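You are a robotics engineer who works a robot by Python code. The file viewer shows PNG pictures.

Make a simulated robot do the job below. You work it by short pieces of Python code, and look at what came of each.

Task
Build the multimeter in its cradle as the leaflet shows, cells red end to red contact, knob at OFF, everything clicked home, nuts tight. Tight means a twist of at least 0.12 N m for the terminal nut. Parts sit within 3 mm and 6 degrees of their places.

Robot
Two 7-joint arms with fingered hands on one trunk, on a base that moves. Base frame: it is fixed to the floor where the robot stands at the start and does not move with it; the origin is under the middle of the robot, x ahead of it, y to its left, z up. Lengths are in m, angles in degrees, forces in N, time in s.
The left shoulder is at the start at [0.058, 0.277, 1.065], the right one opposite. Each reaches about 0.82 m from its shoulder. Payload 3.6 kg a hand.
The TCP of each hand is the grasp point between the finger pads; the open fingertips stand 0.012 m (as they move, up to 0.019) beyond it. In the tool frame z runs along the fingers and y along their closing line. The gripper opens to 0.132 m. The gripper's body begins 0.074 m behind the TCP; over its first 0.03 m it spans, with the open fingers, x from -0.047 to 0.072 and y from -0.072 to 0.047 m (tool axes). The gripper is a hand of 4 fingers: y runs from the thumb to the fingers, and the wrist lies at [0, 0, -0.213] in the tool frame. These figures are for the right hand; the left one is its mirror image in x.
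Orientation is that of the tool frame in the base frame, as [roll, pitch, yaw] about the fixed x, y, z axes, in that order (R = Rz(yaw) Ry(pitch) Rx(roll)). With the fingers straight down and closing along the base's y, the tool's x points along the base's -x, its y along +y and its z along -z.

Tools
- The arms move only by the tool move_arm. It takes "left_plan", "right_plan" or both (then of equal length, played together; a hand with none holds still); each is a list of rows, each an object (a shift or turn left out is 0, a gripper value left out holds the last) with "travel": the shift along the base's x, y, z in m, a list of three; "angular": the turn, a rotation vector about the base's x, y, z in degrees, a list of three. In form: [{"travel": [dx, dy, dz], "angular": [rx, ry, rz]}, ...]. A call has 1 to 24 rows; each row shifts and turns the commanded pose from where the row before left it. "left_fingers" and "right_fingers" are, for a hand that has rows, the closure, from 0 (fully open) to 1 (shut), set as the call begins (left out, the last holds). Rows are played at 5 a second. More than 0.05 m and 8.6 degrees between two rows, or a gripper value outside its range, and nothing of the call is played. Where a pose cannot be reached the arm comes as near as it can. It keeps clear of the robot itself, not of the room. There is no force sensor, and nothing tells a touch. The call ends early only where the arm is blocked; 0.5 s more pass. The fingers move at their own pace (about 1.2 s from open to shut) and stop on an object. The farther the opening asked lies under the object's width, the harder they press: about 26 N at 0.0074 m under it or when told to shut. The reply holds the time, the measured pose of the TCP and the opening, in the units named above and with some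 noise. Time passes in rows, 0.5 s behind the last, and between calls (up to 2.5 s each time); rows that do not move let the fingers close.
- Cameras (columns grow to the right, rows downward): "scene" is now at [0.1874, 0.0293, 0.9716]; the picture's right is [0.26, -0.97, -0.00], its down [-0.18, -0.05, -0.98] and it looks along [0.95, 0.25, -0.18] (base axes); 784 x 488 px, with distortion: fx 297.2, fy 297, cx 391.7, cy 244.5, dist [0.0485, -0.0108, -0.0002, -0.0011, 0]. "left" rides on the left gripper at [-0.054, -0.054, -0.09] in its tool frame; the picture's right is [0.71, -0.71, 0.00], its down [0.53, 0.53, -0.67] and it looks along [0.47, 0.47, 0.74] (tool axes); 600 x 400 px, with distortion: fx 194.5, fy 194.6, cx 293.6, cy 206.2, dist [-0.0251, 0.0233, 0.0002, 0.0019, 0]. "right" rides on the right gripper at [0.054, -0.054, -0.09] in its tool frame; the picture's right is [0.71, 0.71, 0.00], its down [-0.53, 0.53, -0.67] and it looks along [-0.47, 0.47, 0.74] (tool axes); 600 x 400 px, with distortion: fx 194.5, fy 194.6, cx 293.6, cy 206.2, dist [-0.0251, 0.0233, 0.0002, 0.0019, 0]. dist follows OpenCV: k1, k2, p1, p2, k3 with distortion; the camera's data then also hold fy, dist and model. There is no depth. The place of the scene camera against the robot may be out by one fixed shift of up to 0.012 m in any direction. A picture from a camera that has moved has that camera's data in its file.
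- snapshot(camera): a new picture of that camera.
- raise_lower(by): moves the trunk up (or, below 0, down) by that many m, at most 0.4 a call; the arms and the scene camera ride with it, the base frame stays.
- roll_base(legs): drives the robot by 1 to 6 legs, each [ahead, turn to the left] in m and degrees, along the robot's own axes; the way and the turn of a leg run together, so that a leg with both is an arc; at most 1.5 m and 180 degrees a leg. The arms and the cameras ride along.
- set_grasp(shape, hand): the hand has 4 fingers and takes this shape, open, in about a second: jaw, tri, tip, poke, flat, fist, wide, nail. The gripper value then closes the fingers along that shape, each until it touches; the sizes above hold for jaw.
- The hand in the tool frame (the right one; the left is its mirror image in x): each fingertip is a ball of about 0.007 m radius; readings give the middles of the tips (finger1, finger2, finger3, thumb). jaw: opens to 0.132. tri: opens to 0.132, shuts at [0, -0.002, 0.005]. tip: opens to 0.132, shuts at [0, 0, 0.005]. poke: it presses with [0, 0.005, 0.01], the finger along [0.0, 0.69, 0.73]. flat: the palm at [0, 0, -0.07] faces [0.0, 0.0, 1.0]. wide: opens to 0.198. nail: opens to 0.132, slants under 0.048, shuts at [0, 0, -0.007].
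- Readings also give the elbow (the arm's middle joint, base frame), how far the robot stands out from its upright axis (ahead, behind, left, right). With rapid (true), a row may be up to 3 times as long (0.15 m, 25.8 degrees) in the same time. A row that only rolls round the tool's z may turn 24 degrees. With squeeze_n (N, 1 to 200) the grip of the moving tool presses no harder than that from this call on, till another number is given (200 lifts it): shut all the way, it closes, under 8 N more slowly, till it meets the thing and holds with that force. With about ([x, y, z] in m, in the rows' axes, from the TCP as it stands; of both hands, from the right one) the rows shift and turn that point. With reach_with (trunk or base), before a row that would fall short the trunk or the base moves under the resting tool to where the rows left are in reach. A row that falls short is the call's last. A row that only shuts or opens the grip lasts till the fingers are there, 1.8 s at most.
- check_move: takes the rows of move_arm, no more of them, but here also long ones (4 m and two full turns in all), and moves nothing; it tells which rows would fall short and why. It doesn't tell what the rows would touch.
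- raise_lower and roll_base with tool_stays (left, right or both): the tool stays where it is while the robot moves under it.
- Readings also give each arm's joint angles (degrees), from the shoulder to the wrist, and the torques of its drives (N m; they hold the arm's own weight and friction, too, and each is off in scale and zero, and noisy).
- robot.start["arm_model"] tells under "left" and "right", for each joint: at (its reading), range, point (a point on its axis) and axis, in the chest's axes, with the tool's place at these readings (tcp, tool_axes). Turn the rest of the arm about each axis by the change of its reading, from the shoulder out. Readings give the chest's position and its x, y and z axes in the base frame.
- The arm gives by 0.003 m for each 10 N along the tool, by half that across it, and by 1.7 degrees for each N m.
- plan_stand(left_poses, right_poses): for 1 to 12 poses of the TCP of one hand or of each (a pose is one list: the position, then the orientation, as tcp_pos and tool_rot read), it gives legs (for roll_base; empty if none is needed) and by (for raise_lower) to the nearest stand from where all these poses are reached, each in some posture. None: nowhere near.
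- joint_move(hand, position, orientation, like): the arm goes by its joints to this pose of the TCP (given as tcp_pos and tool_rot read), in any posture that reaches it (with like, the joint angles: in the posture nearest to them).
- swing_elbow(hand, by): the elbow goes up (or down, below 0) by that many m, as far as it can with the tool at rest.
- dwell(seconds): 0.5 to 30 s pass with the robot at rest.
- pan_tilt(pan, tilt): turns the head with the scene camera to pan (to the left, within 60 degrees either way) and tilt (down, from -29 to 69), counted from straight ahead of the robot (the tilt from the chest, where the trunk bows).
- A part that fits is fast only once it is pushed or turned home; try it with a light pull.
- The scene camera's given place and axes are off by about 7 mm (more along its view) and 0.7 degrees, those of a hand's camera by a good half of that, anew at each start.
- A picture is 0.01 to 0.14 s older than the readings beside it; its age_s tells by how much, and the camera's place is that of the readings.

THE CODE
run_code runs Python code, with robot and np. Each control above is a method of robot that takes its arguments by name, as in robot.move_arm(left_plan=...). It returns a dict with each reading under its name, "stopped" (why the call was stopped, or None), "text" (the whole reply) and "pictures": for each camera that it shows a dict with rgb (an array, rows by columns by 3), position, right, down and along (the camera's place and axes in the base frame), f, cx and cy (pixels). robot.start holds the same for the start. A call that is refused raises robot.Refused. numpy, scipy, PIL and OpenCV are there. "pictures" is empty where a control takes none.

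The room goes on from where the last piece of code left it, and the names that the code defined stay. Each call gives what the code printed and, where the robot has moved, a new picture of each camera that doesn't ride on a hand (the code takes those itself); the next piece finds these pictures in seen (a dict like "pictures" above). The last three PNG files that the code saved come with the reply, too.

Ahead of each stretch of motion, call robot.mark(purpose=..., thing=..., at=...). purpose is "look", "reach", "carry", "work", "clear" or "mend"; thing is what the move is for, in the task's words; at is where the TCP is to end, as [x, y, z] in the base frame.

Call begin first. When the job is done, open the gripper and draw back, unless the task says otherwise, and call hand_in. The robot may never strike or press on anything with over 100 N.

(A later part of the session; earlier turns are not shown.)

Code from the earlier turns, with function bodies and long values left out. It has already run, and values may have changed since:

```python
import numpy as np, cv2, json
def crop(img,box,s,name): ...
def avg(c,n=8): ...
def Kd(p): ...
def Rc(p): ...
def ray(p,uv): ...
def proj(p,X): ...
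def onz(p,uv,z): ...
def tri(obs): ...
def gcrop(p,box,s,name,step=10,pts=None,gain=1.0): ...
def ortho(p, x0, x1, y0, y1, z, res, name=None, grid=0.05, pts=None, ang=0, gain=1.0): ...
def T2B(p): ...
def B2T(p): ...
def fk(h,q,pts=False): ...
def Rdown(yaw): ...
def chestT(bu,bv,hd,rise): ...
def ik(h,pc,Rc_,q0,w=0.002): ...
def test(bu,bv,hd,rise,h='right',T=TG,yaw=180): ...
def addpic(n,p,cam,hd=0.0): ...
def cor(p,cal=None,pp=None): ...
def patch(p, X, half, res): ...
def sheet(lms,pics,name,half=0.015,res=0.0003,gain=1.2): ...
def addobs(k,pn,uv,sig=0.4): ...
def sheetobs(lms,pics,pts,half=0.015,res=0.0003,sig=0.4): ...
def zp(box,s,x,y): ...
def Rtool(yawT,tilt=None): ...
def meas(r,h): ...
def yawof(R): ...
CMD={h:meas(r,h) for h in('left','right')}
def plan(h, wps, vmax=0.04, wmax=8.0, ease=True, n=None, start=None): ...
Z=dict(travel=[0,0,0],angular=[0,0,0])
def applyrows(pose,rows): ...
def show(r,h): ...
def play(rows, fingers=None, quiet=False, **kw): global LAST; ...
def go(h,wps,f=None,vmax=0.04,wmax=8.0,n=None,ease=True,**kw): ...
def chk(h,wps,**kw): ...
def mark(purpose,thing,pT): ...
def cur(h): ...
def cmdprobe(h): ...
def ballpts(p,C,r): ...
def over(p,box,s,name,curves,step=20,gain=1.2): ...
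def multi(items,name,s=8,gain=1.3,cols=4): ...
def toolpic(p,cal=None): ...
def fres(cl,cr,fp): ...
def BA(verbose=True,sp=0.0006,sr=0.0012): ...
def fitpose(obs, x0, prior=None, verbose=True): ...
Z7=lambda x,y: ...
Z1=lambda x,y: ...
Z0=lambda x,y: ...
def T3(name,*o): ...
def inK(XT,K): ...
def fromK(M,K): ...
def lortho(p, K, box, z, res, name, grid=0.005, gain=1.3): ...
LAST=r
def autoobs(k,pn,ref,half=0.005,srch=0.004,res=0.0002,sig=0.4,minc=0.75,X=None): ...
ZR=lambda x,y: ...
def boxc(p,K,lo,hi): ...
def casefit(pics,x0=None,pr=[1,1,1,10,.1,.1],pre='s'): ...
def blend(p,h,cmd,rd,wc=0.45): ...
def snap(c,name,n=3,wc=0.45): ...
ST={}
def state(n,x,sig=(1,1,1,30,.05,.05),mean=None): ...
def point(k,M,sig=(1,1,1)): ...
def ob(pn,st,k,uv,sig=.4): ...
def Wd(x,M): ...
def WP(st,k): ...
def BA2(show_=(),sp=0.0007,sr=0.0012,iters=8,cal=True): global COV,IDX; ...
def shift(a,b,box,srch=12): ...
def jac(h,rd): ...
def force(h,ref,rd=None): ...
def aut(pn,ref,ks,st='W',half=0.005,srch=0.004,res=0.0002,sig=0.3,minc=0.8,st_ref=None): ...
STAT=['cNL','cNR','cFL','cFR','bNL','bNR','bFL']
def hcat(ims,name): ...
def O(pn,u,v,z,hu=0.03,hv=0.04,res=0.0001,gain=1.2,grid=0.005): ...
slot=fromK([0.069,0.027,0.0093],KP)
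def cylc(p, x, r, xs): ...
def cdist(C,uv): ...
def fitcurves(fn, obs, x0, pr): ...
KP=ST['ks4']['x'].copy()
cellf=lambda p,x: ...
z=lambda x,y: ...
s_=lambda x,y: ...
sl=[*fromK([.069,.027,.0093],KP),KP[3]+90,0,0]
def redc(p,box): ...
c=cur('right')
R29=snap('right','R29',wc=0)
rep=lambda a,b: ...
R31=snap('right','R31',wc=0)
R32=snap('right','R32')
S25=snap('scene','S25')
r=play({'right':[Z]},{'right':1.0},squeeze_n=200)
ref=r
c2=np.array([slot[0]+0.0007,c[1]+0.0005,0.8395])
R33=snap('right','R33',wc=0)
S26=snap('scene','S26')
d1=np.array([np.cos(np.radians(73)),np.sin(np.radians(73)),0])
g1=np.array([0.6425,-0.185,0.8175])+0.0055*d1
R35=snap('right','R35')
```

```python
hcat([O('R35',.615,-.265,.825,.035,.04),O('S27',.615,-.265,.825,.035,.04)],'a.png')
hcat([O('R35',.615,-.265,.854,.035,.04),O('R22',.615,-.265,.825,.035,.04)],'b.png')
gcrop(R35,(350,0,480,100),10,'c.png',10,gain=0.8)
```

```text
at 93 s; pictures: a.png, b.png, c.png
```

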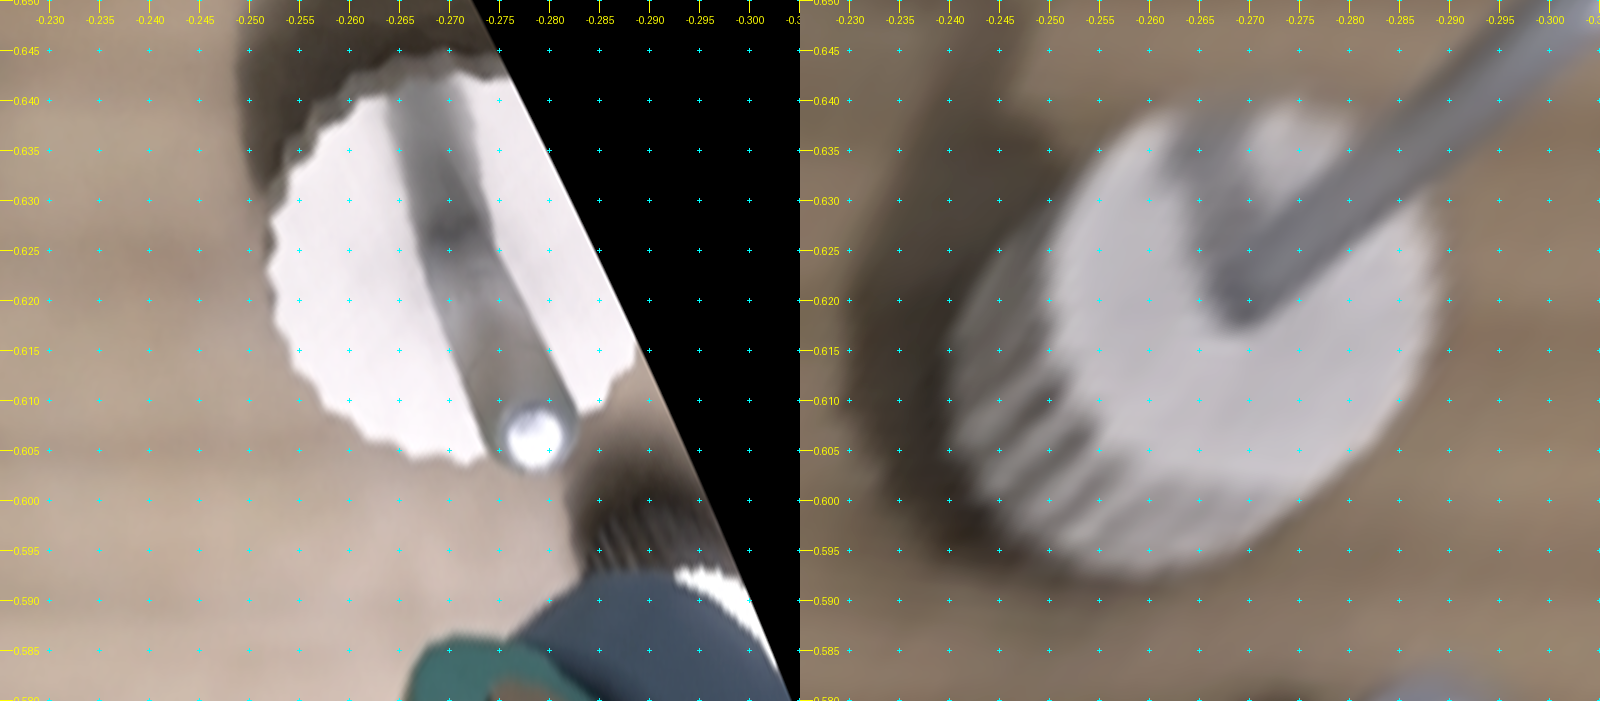

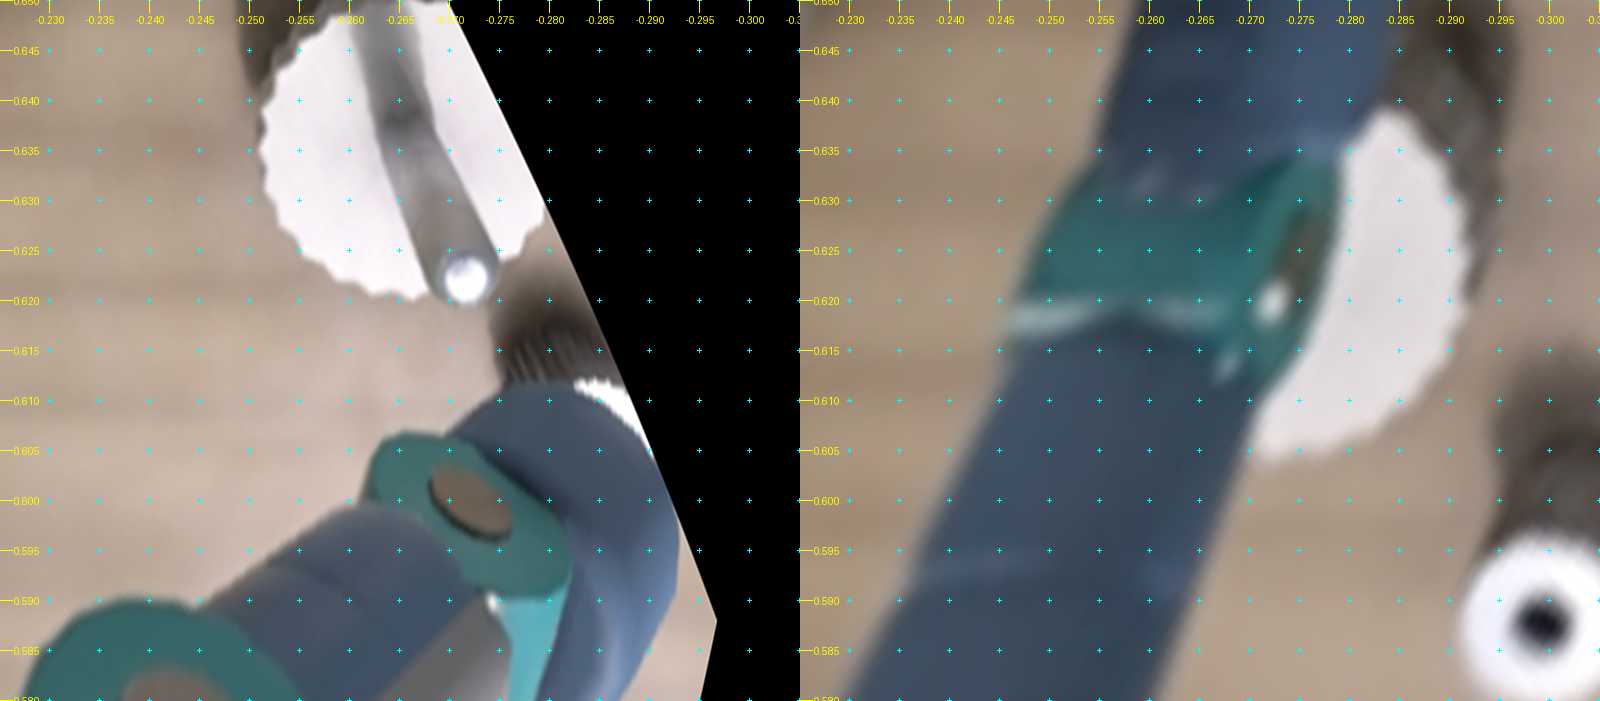

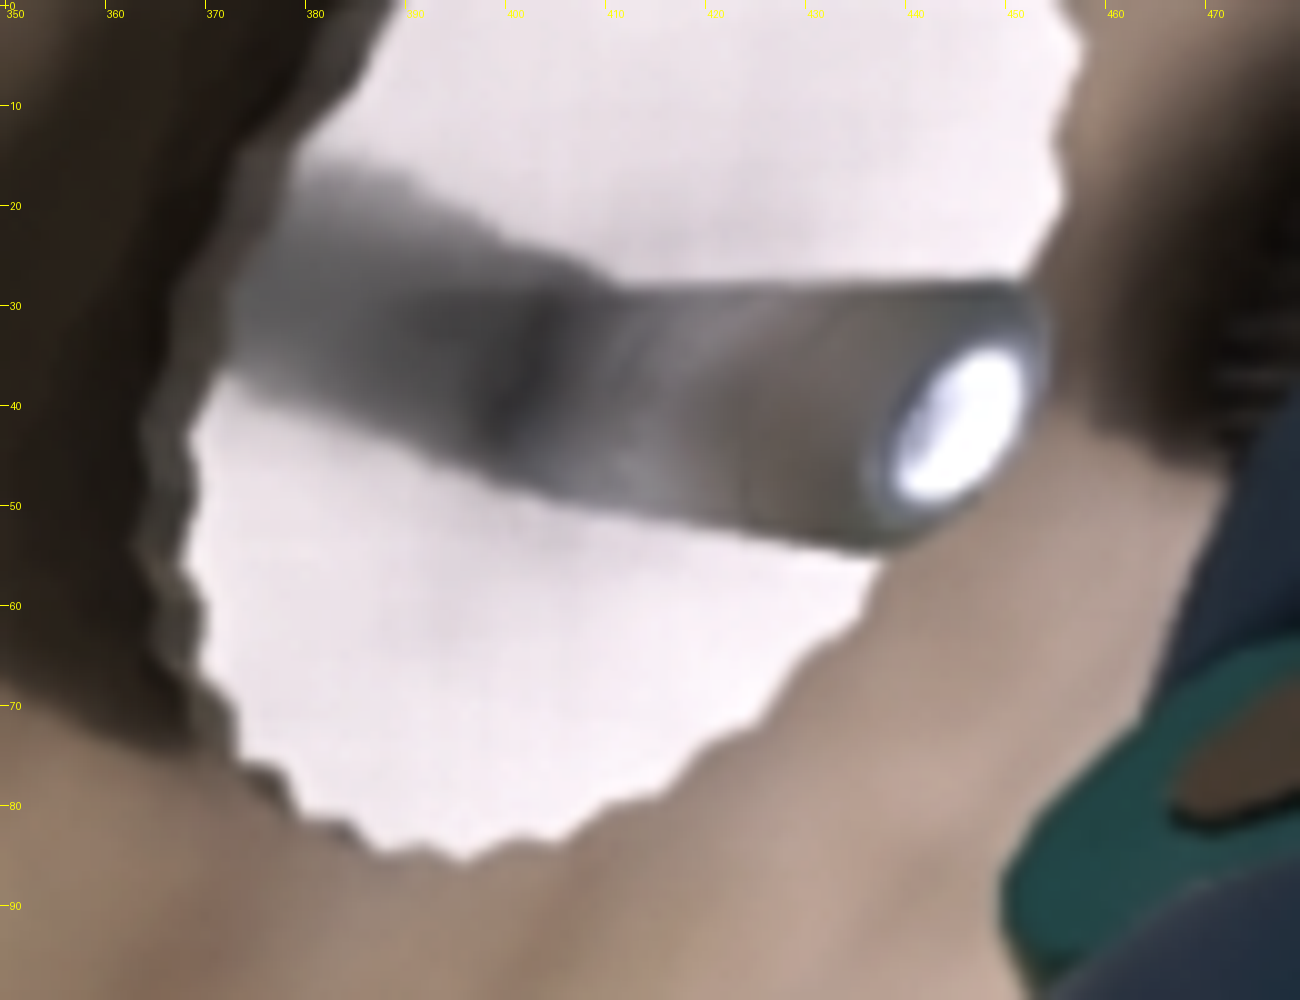

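```python
g1=np.array([0.6446,-0.1822,0.8178])
go('right',[(g1+[0,0,0.043],Rtool(235.7)),(g1+[0,0,0.012],None),(g1,None)],vmax=0.012); ref=LAST
R36=snap('right','R36',wc=.2)
r=play({'right':[Z]},{'right':1.0},squeeze_n=7); print(r['right_fingertips'])
slot2=fromK([0.041,0.027,0.0093],KP)
mark('carry','second cell',[slot2[0],slot2[1],0.825])
go('right',[(g1+[0,0,.016],None),(g1+[0,0,0.055],None)],vmax=0.012,ease=False)
R37=snap('right','R37'); print(LAST['right_fingertips'])
hcat([gcrop(p,(200,100,400,280),4,'tmp.jpg',20,gain=1.2) for p in(R36,R37)],'a.png')
P=B2T(R37['tcp'][0]); O('R37',P[0],P[1],P[2]-0.005).save('b.png'); print(P,yawof(R37['tcp'][1]))
```

```text
t94.9 right T[ 0.6445 -0.1811  0.8193] yaw -124.1 err mm [-0.1  1.1  1.5] deg [0.28 0.05 0.2 ] open 0.0239 stop None
   q [36.6, 76.6, -71.6, 110.2, 67.1, -58.9, -73.5] tq [5.73, 9.53, 4.9, 2.16, -0.06, 0.04, 0.3]
t95.6 right T[ 0.6442 -0.1816  0.8198] yaw -124.1 err mm [-0.4  0.6  2. ] deg [0.2  0.11 0.2 ] open 0.011 stop None
   q [36.6, 76.6, -71.6, 110.2, 67.2, -59.0, -73.6] tq [6.41, 9.27, 5.06, 1.76, -0.09, 0.23, 0.22]
[[0.0951, 0.0003, -0.0087], [-0.0004, 0.0127, 0.0061], [-0.0962, 0.0003, -0.0094], [-0.0001, -0.0133, 0.0064]]
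t97.1 right T[ 0.6439 -0.1824  0.8738] yaw -124.1 err mm [-0.7 -0.2  1. ] deg [ 0.22 -0.03  0.2 ] open 0.0134 stop None
   q [39.7, 82.8, -68.7, 117.2, 72.4, -63.1, -73.2] tq [6.91, 9.07, 5.97, 1.51, -0.08, 0.19, 0.26]
[[0.0785, -0.0007, 0.0026], [0.0002, 0.0121, 0.004], [-0.0793, 0.0001, 0.0026], [-0.0001, -0.0124, 0.0036]]
[ 0.6438 -0.1817  0.8737] -124.18776509834993
at 97 s; pictures: scene, a.png, b.png
```

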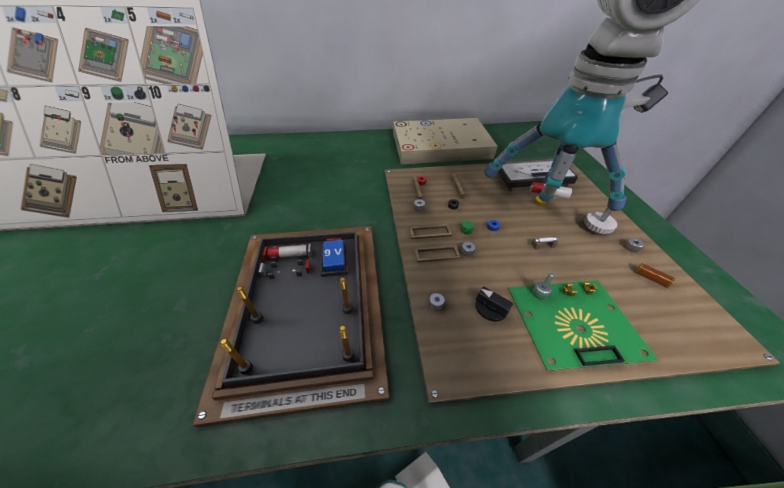

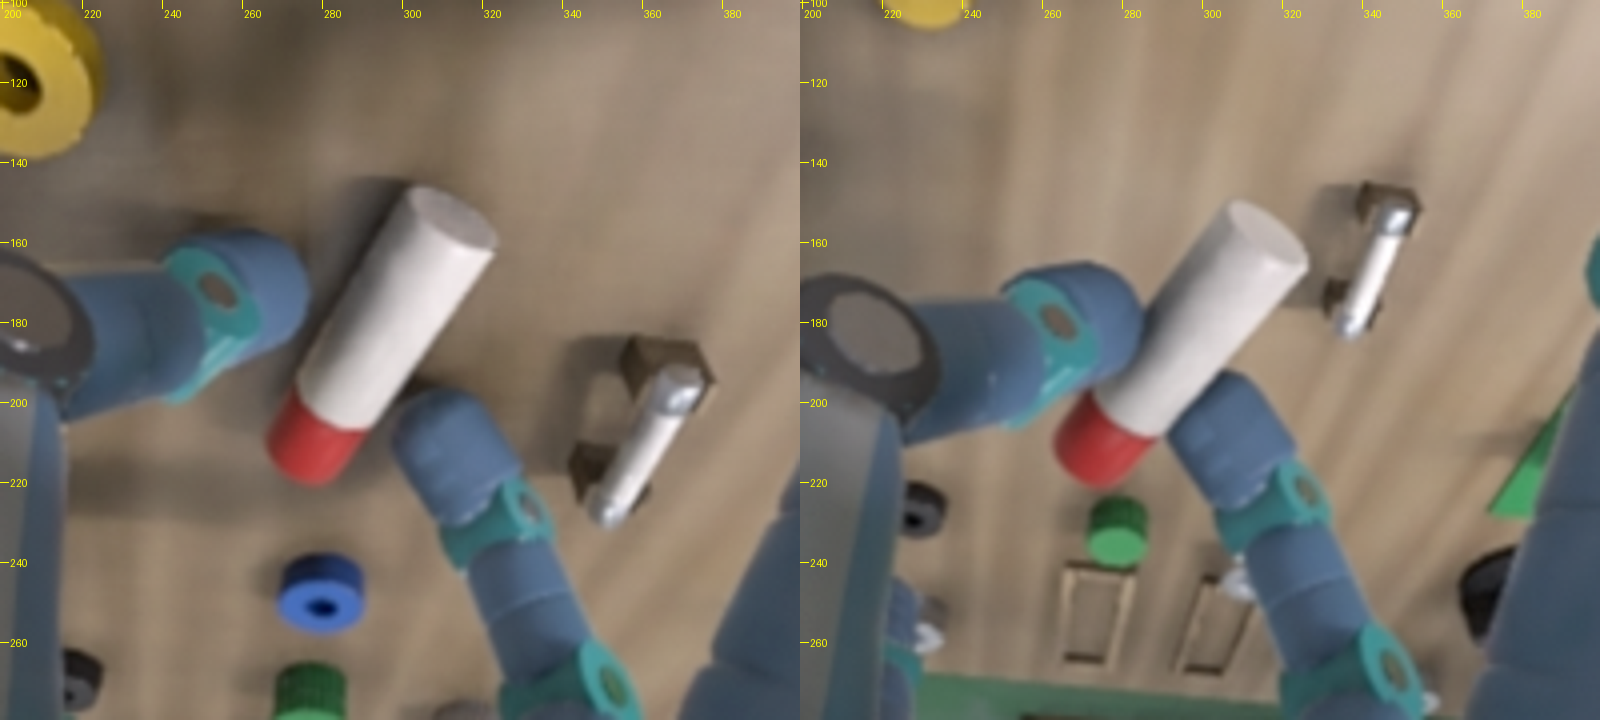

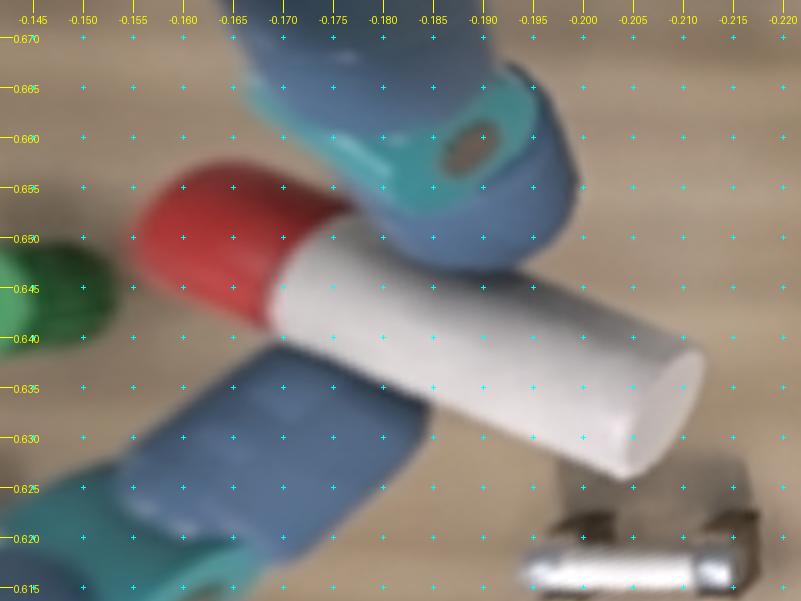

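```python
tgt=np.array([slot2[0]+0.0005,slot2[1]-0.004,0.846])
go('right',[([0.635,-0.08,0.895],-45),([0.60,0.11,0.90],-85),(tgt+[0,0,.04],-26.7),(tgt,None)],wmax=8.4)
R38=snap('right','R38'); S28=snap('scene','S28'); print(LAST['right_fingertips'])
gcrop(R38,(130,60,450,300),4.5,'a.png',20,gain=1.4); gcrop(S28,(200,170,400,340),7,'b.png',10,gain=1.5)
```

```text
t102.0 right T[0.5808 0.1775 0.8449] yaw 79.1 err mm [ 0.5  1.9 -1.1] deg [-0.18  0.14  0.1 ] open 0.0133 stop None
   q [52.0, 17.0, -60.8, 81.2, 52.9, -91.1, 101.8] tq [11.55, 2.65, 5.57, 4.0, -0.18, 0.19, 0.31]
[[0.0747, 0.0, 0.0039], [-0.0003, 0.0112, 0.0039], [-0.0746, 0.0002, 0.0038], [-0.0001, -0.0124, 0.0036]]
at 102 s; pictures: scene, a.png, b.png
```

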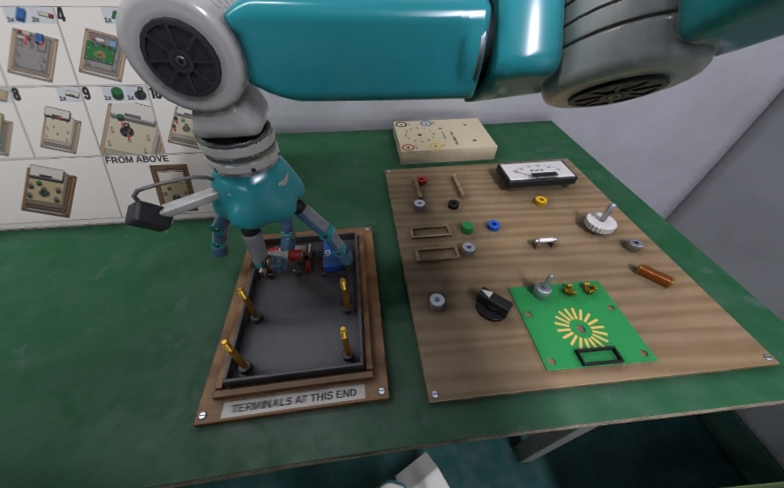

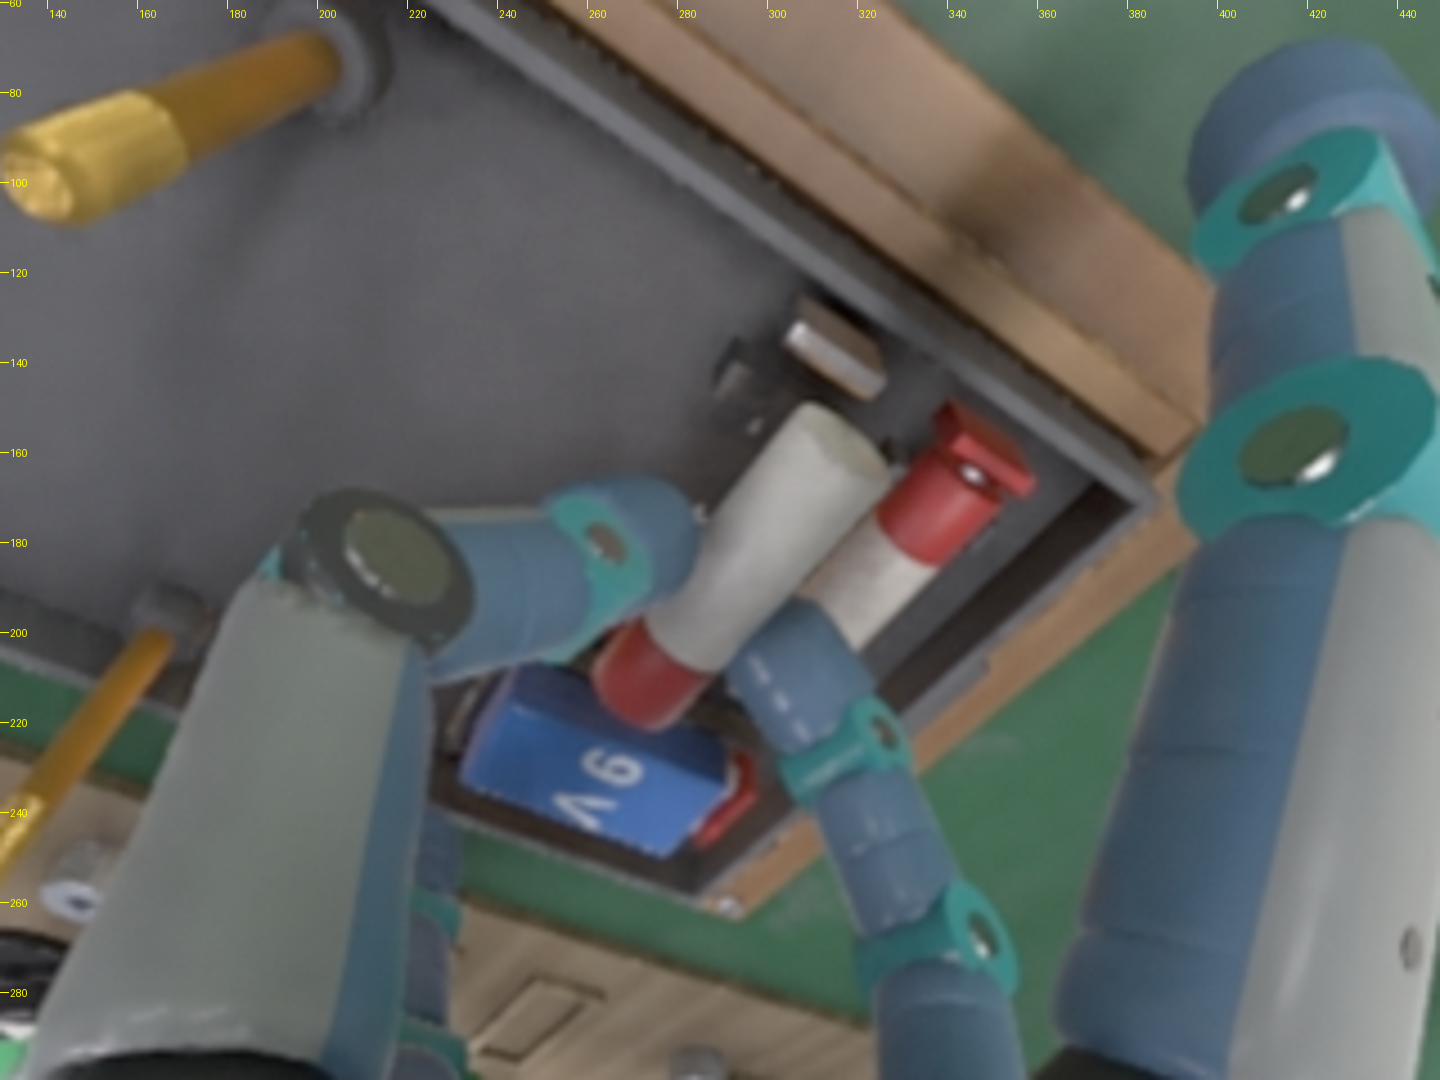

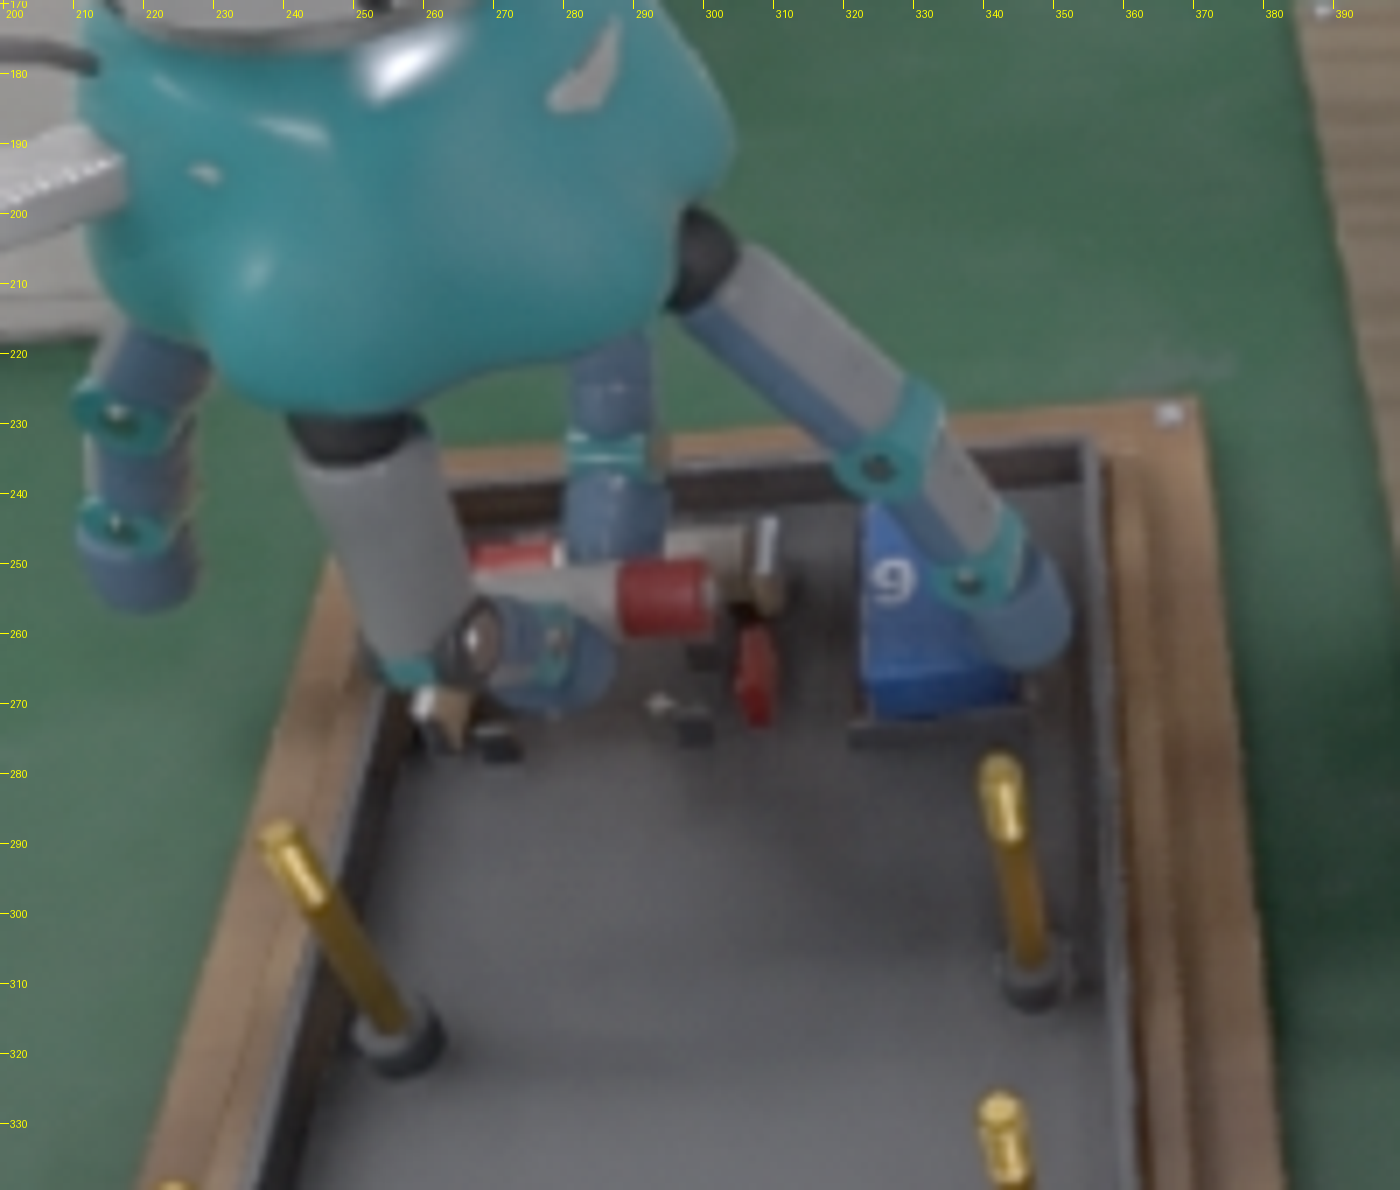

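```python
state('ks5',KP)
print(aut('S28','S18',STAT),aut('S28','S18',['p+1','A','B','C','D'],'ks5',st_ref='ks3',half=.004))
b=(130,60); z=lambda x,y:zp(b,4.5,x,y)
ob('R38','W','cFR',z(727,908),.5); ob('R38','ks5','D',z(38,186),.6); ob('R38','ks5','ctS2',z(831,361),.5); ob('R38','ks5','p-1',z(755,425),.5); ob('R38','ks5','k3',z(1160,497),.7)
ob('S28','ks5','ctS',s_(767,545),.5)
BA2(['right','R38','S28','ks5']); KP=ST['ks5']['x'].copy()
o=[('R38',0,z(808,402),.6),('R38',0,z(889,478),.6),('R38',0,z(860,428),.6),('R38',[3,4],z(752,470),.6),('R38',[3,4],z(830,555),.6),('R38',[3,4],z(745,645),.6),('R38',[3,4],z(612,638),.6),('R38',1,z(655,645),.6),('R38',1,z(700,671),.6),('R38',2,z(593,682),.6),('R38',2,z(640,730),.6),
('S28',1,s_(617,597),.5),('S28',[3,4],s_(660,561),.5),('S28',[3,4],s_(660,636),.5),('S28',[3,4],s_(530,570),.5),('S28',2,s_(709,597),.7)]
xc=fitcurves(cellf,o,[*(cur('right')+[0,.004,-.005]),270.6,0,0],np.array([.003,.003,.0015,3,.01,3]))
print(inK(xc[:3],KP),xc[3]-KP[3])
sl=[*fromK([.041,.027,.0093],KP),KP[3]+270,0,0]
over(R38,(220,110,370,250),8,'a.png',cellf(cor('R38'),xc)+cellf(cor('R38'),sl),10,gain=1.5)
```

```text
{'cNL': [0.0, -0.1], 'cNR': [-0.1, -0.3], 'cFR': [0.5, -0.2], 'bNL': [-0.1, -0.3], 'bNR': [-0.2, -0.4], 'bFL': [0.4, -0.5]} {'p+1': [0.5, 0.2], 'A': [0.2, -0.1], 'B': [0.6, -0.2], 'C': [0.3, 0.4], 'D': [0.5, 0.5]}
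right deg [-0.34  0.24  0.19] mm [3.1 0.5 2. ] +- [0.1 0.5 0.6]
R38 W {'cFR': [0.9, -0.6]}
R38 ks5 {'D': [0.0, -0.0], 'ctS2': [0.2, -0.0], 'p-1': [-0.4, 0.2], 'k3': [0.2, 0.5]}
   pp [ 0.03 -0.02  0.04] [ 0.7  0.3 -0.1]
S28 W rms 0.09
S28 ks5 {'p+1': [-0.0, 0.0], 'A': [-0.0, -0.1], 'B': [-0.2, 0.1], 'C': [0.1, 0.1], 'D': [0.1, 0.1], 'ctS': [-0.2, -0.0]}
   pp [-0.02  0.01  0.01] [ 0.2  0.3 -0.3]
state ks5 [0.539  0.1523 0.8106] [ 0.78 -0.02  0.05] +- [0.3 0.3 0.8] [0.14 0.05 0.05]
fit [0.581  0.1807 0.8405] [268.52  -0.    -0.92] [] +- [0.3 0.3 0.5] [0.8 0.  1.5] res [-0.2  1.4 -1.2 -1.  -0.8 -0.6  0.3  0.   0.6 -0.2 -1.2 -0.5  1.4 -0.8  1.6 -1.4]
[0.0424 0.0278 0.03  ] 267.7441010018215
at 102 s; pictures: a.png
```

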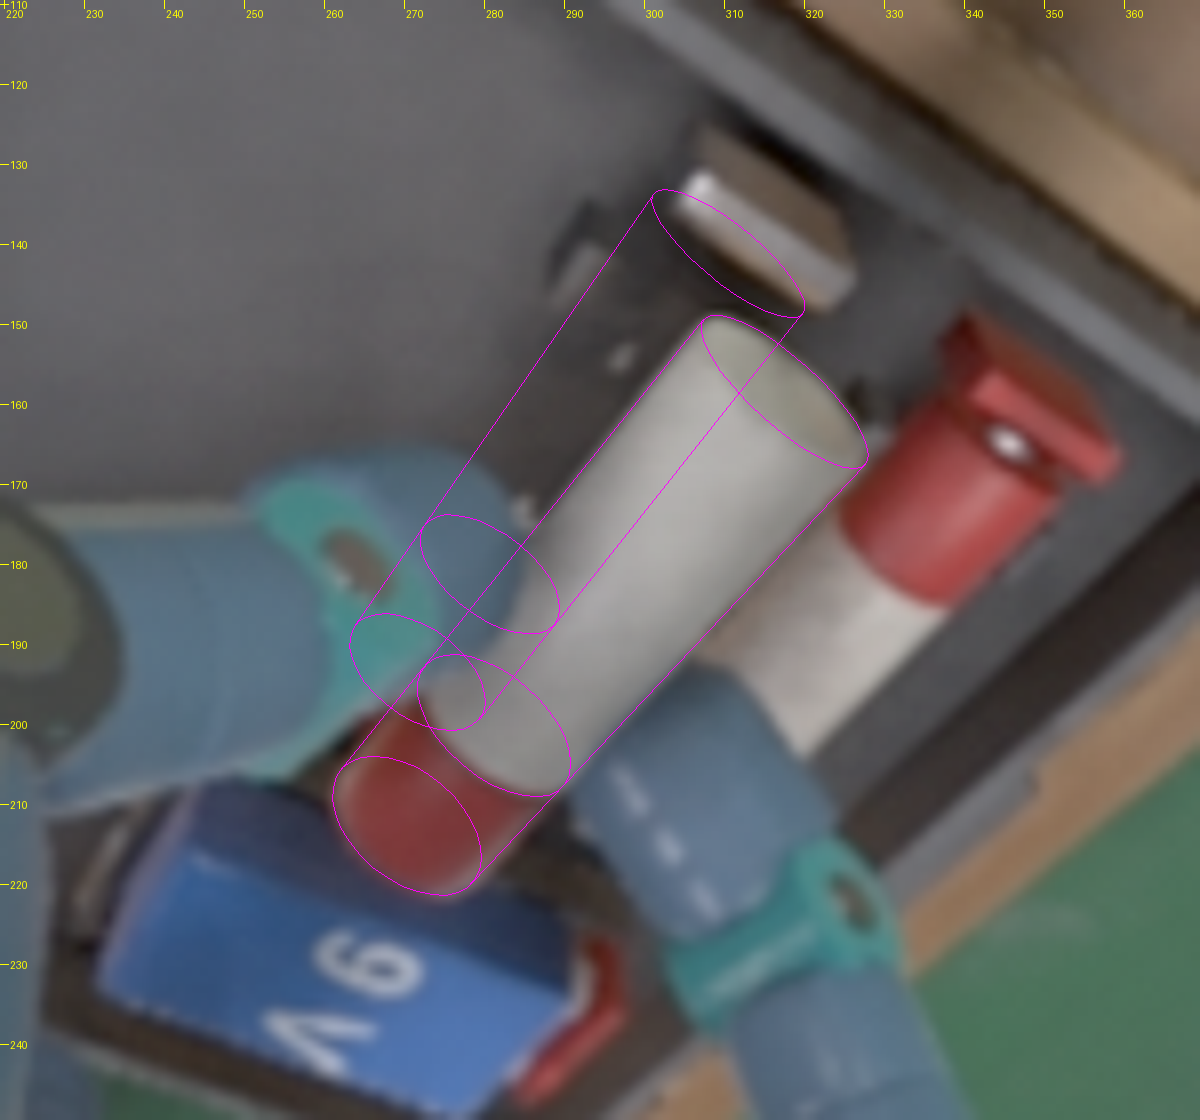

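```python
print(cur('right'), CMD)
```

```text
[0.5803 0.1756 0.846 ] {'left': (array([0.3516, 0.5136, 0.98  ]), array([[ 0.9968, -0.0793, -0.    ],
       [-0.0793, -0.9968, -0.    ],
       [ 0.    ,  0.    , -1.    ]])), 'right': (array([0.5443, 0.267 , 0.846 ]), array([[ 0.0297,  0.9996,  0.    ],
       [ 0.9996, -0.0297, -0.    ],
       [-0.    ,  0.    , -1.    ]]))}
at 102 s; pictures: none, as the robot has not moved
```

```python
p=snap('right','R39'); p=cor('R39')
print(sl, KP)
over(p,(150,60,450,330),3.5,'a.png',cellf(p,sl))
s=snap('scene','S29'); gcrop(s,(200,100,600,400),2.5,'b.png',20)
print(LAST['text'])
```

```text
[np.float64(0.5796280405278362), np.float64(0.17987789358769704), np.float64(0.8198631925061215), np.float64(270.7784746843456), 0, 0] [ 0.539   0.1523  0.8106  0.7785 -0.0205  0.0488]
t: 102.0
left_tcp_pos: [0.3524, 0.5159, 0.9811]
left_tool_rot: [179.9, 0.0, -4.6]
left_opening: 0.131
left_shape: tip
left_fingertips: [[-0.0919, -0.0002, -0.0062], [0.0, 0.0726, 0.0047], [0.0967, 0.0, -0.0095], [-0.0002, -0.0732, 0.0045]]
left_joint angles: [59.9, 60.8, -61.8, 113.1, -99.8, 88.3, 113.7]
left_joint torques: [11.79, 5.14, 4.68, 1.69, -0.18, 0.15, -0.05]
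left_elbow: [0.0819, 0.6262, 1.2104]
right_tcp_pos: [0.5445, 0.269, 0.8449]
right_tool_rot: [-179.9, 0.2, 88.4]
right_opening: 0.0133
right_shape: tip
right_fingertips: [[0.0747, 0.0, 0.0039], [-0.0003, 0.0112, 0.0039], [-0.0746, 0.0002, 0.0038], [-0.0001, -0.0124, 0.0036]]
right_joint angles: [52.0, 17.0, -60.8, 81.2, 52.9, -91.1, 101.8]
right_joint torques: [11.55, 2.65, 5.57, 4.0, -0.18, 0.19, 0.31]
right_elbow: [0.5701, -0.0185, 1.0723]
right joints allow a turn about the tool's z of: [100.0, -280.0]
trunk travel left (down, up): [-0.523, 0.153]
robot x, y, heading: [0.1582, 0.0683, 34.6]
stands out: [0.5, 0.261, 0.565, 0.377]
chest position: [0.1602, 0.0705, 1.2461]
chest axes: [[0.8218, 0.5698, -0.0077], [-0.5698, 0.8218, 0.0001], [0.0064, 0.0043, 1.0]]
head pan, tilt: [-31.9, 46.1]
at 102 s; pictures: a.png, b.png
```

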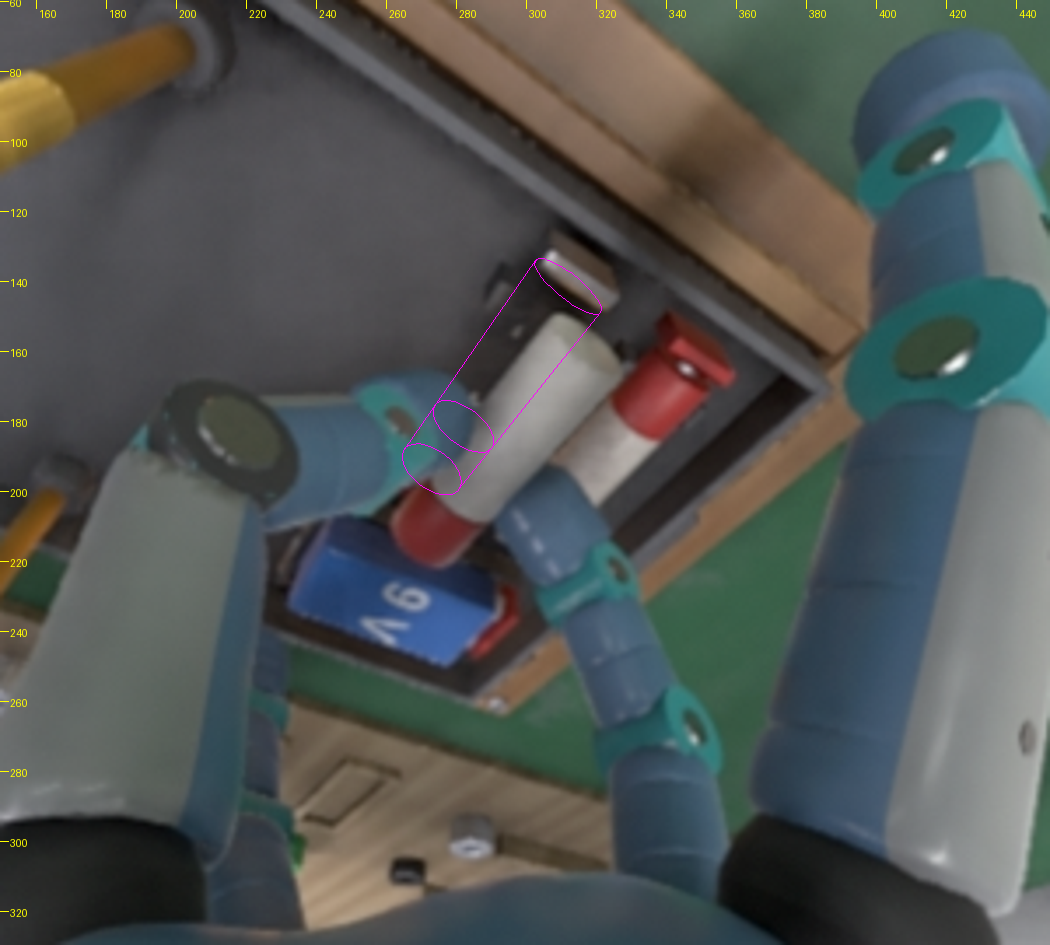

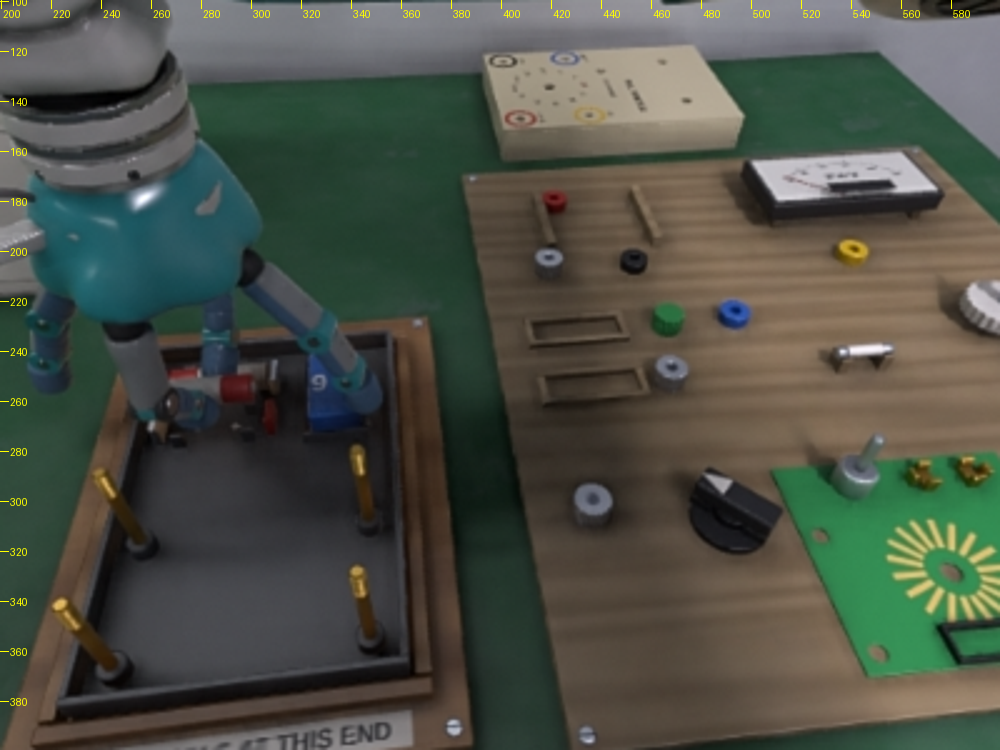

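```python
ref=LAST
mark('carry','second cell',(0.5789,0.1748,0.829))
r=go('right',[((0.5789,0.1748,0.842),2.3),((0.5789,0.1748,0.8315),None)],vmax=0.004,wmax=2,squeeze_n=7)
force('right',ref); print(r['right_fingertips'],r['right_opening'])
p=snap('right','R40'); p=cor('R40')
over(p,(180,90,420,310),4.2,'a.png',cellf(p,sl))
s=snap('scene','S30'); s=cor('S30'); over(s,(225,220,375,300),6.5,'b.png',cellf(s,sl))
```

```text
t103.5 right T[0.5788 0.1759 0.8309] yaw 81.4 err mm [-0.1  1.1 -0.6] deg [-0.25  0.34  0.1 ] open 0.0133 stop None
   q [51.3, 16.5, -61.8, 79.6, 52.3, -89.3, 98.9] tq [11.46, 1.73, 5.68, 3.64, -0.13, 0.34, 0.24]
   force by hand N [ 0.   1.1 -0.9] Nm [-0.06  0.05  0.06]
[[0.0747, 0.0, 0.0039], [-0.0003, 0.0112, 0.0039], [-0.0772, 0.0002, 0.0036], [-0.0001, -0.0124, 0.0036]] 0.0133
at 104 s; pictures: scene, a.png, b.png
```

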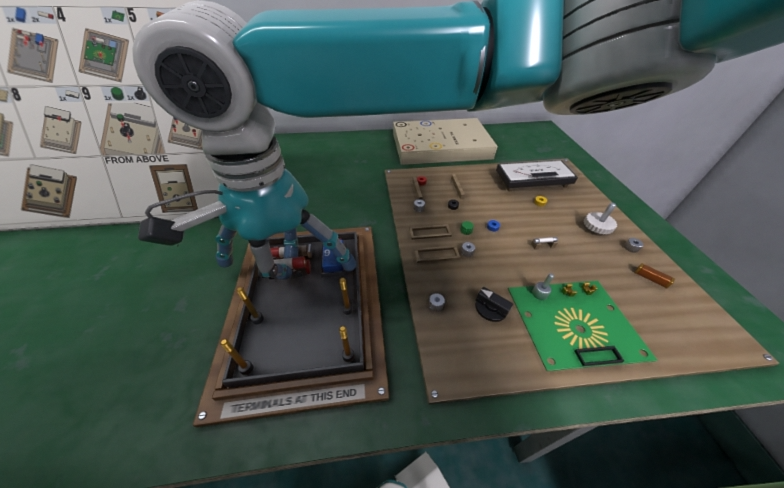

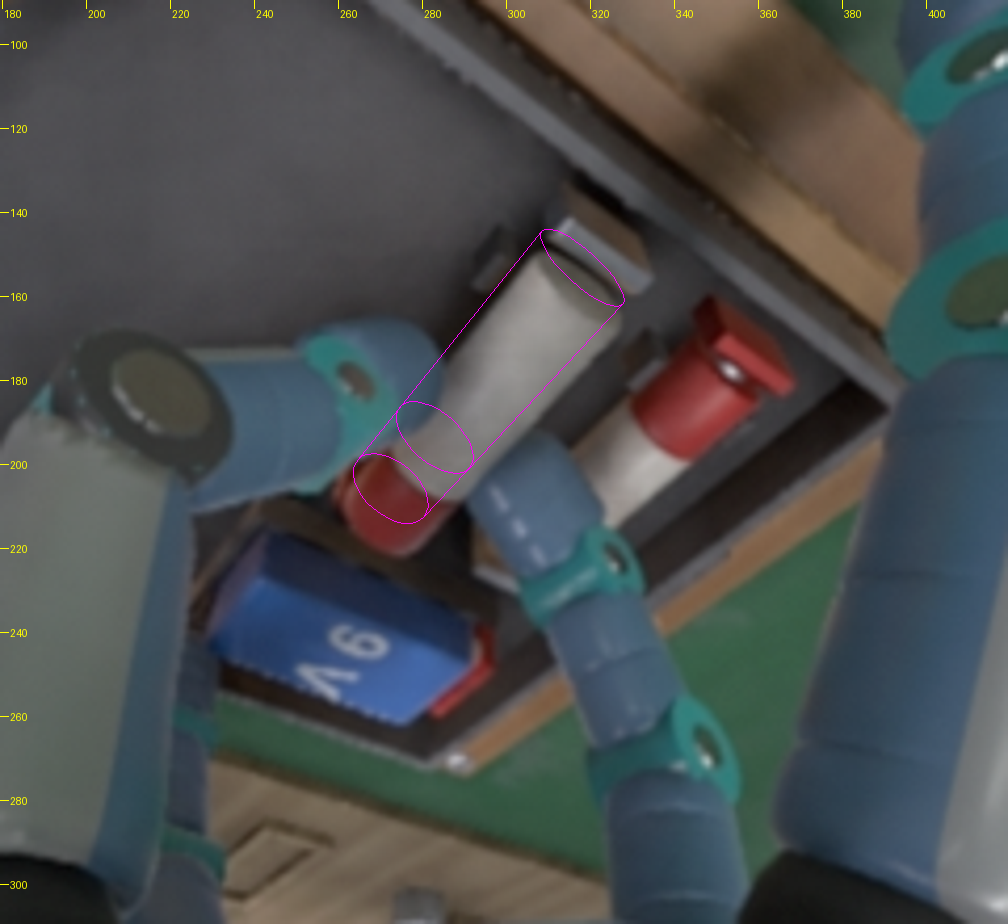

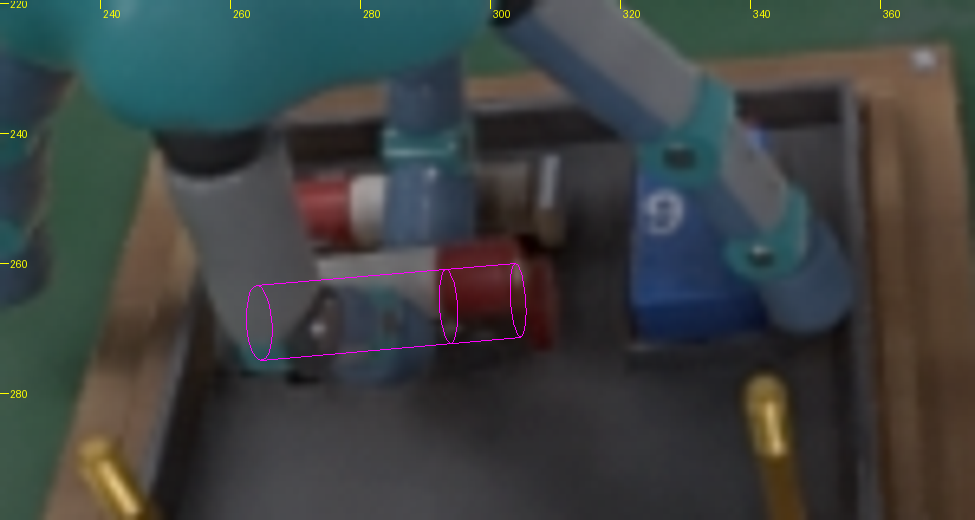

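```python
r=go('right',[((0.5789,0.1748,0.8262),None)],n=3,ease=False,squeeze_n=7)
force('right',ref); print(r['right_fingertips'],r['right_opening'])
p=snap('right','R41'); p=cor('R41')
over(p,(180,90,420,310),4.2,'a.png',cellf(p,sl))
s=snap('scene','S31'); s=cor('S31'); over(s,(225,220,375,300),6.5,'b.png',cellf(s,sl))
```

```text
t104.4 right T[0.5786 0.176  0.8266] yaw 81.5 err mm [-0.3  1.2  0.4] deg [-0.27  0.24  0.2 ] open 0.0134 stop None
   q [51.0, 16.3, -62.1, 79.1, 52.0, -88.9, 98.7] tq [9.99, 2.53, 4.81, 3.55, 0.03, 0.02, 0.28]
   force by hand N [-0.9 -0.8 -2.6] Nm [-0.01  0.03  0.03]
[[0.0747, 0.0, 0.0039], [-0.0003, 0.0112, 0.0039], [-0.076, -0.0007, 0.0033], [-0.0001, -0.0124, 0.0036]] 0.0134
at 104 s; pictures: scene, a.png, b.png
```

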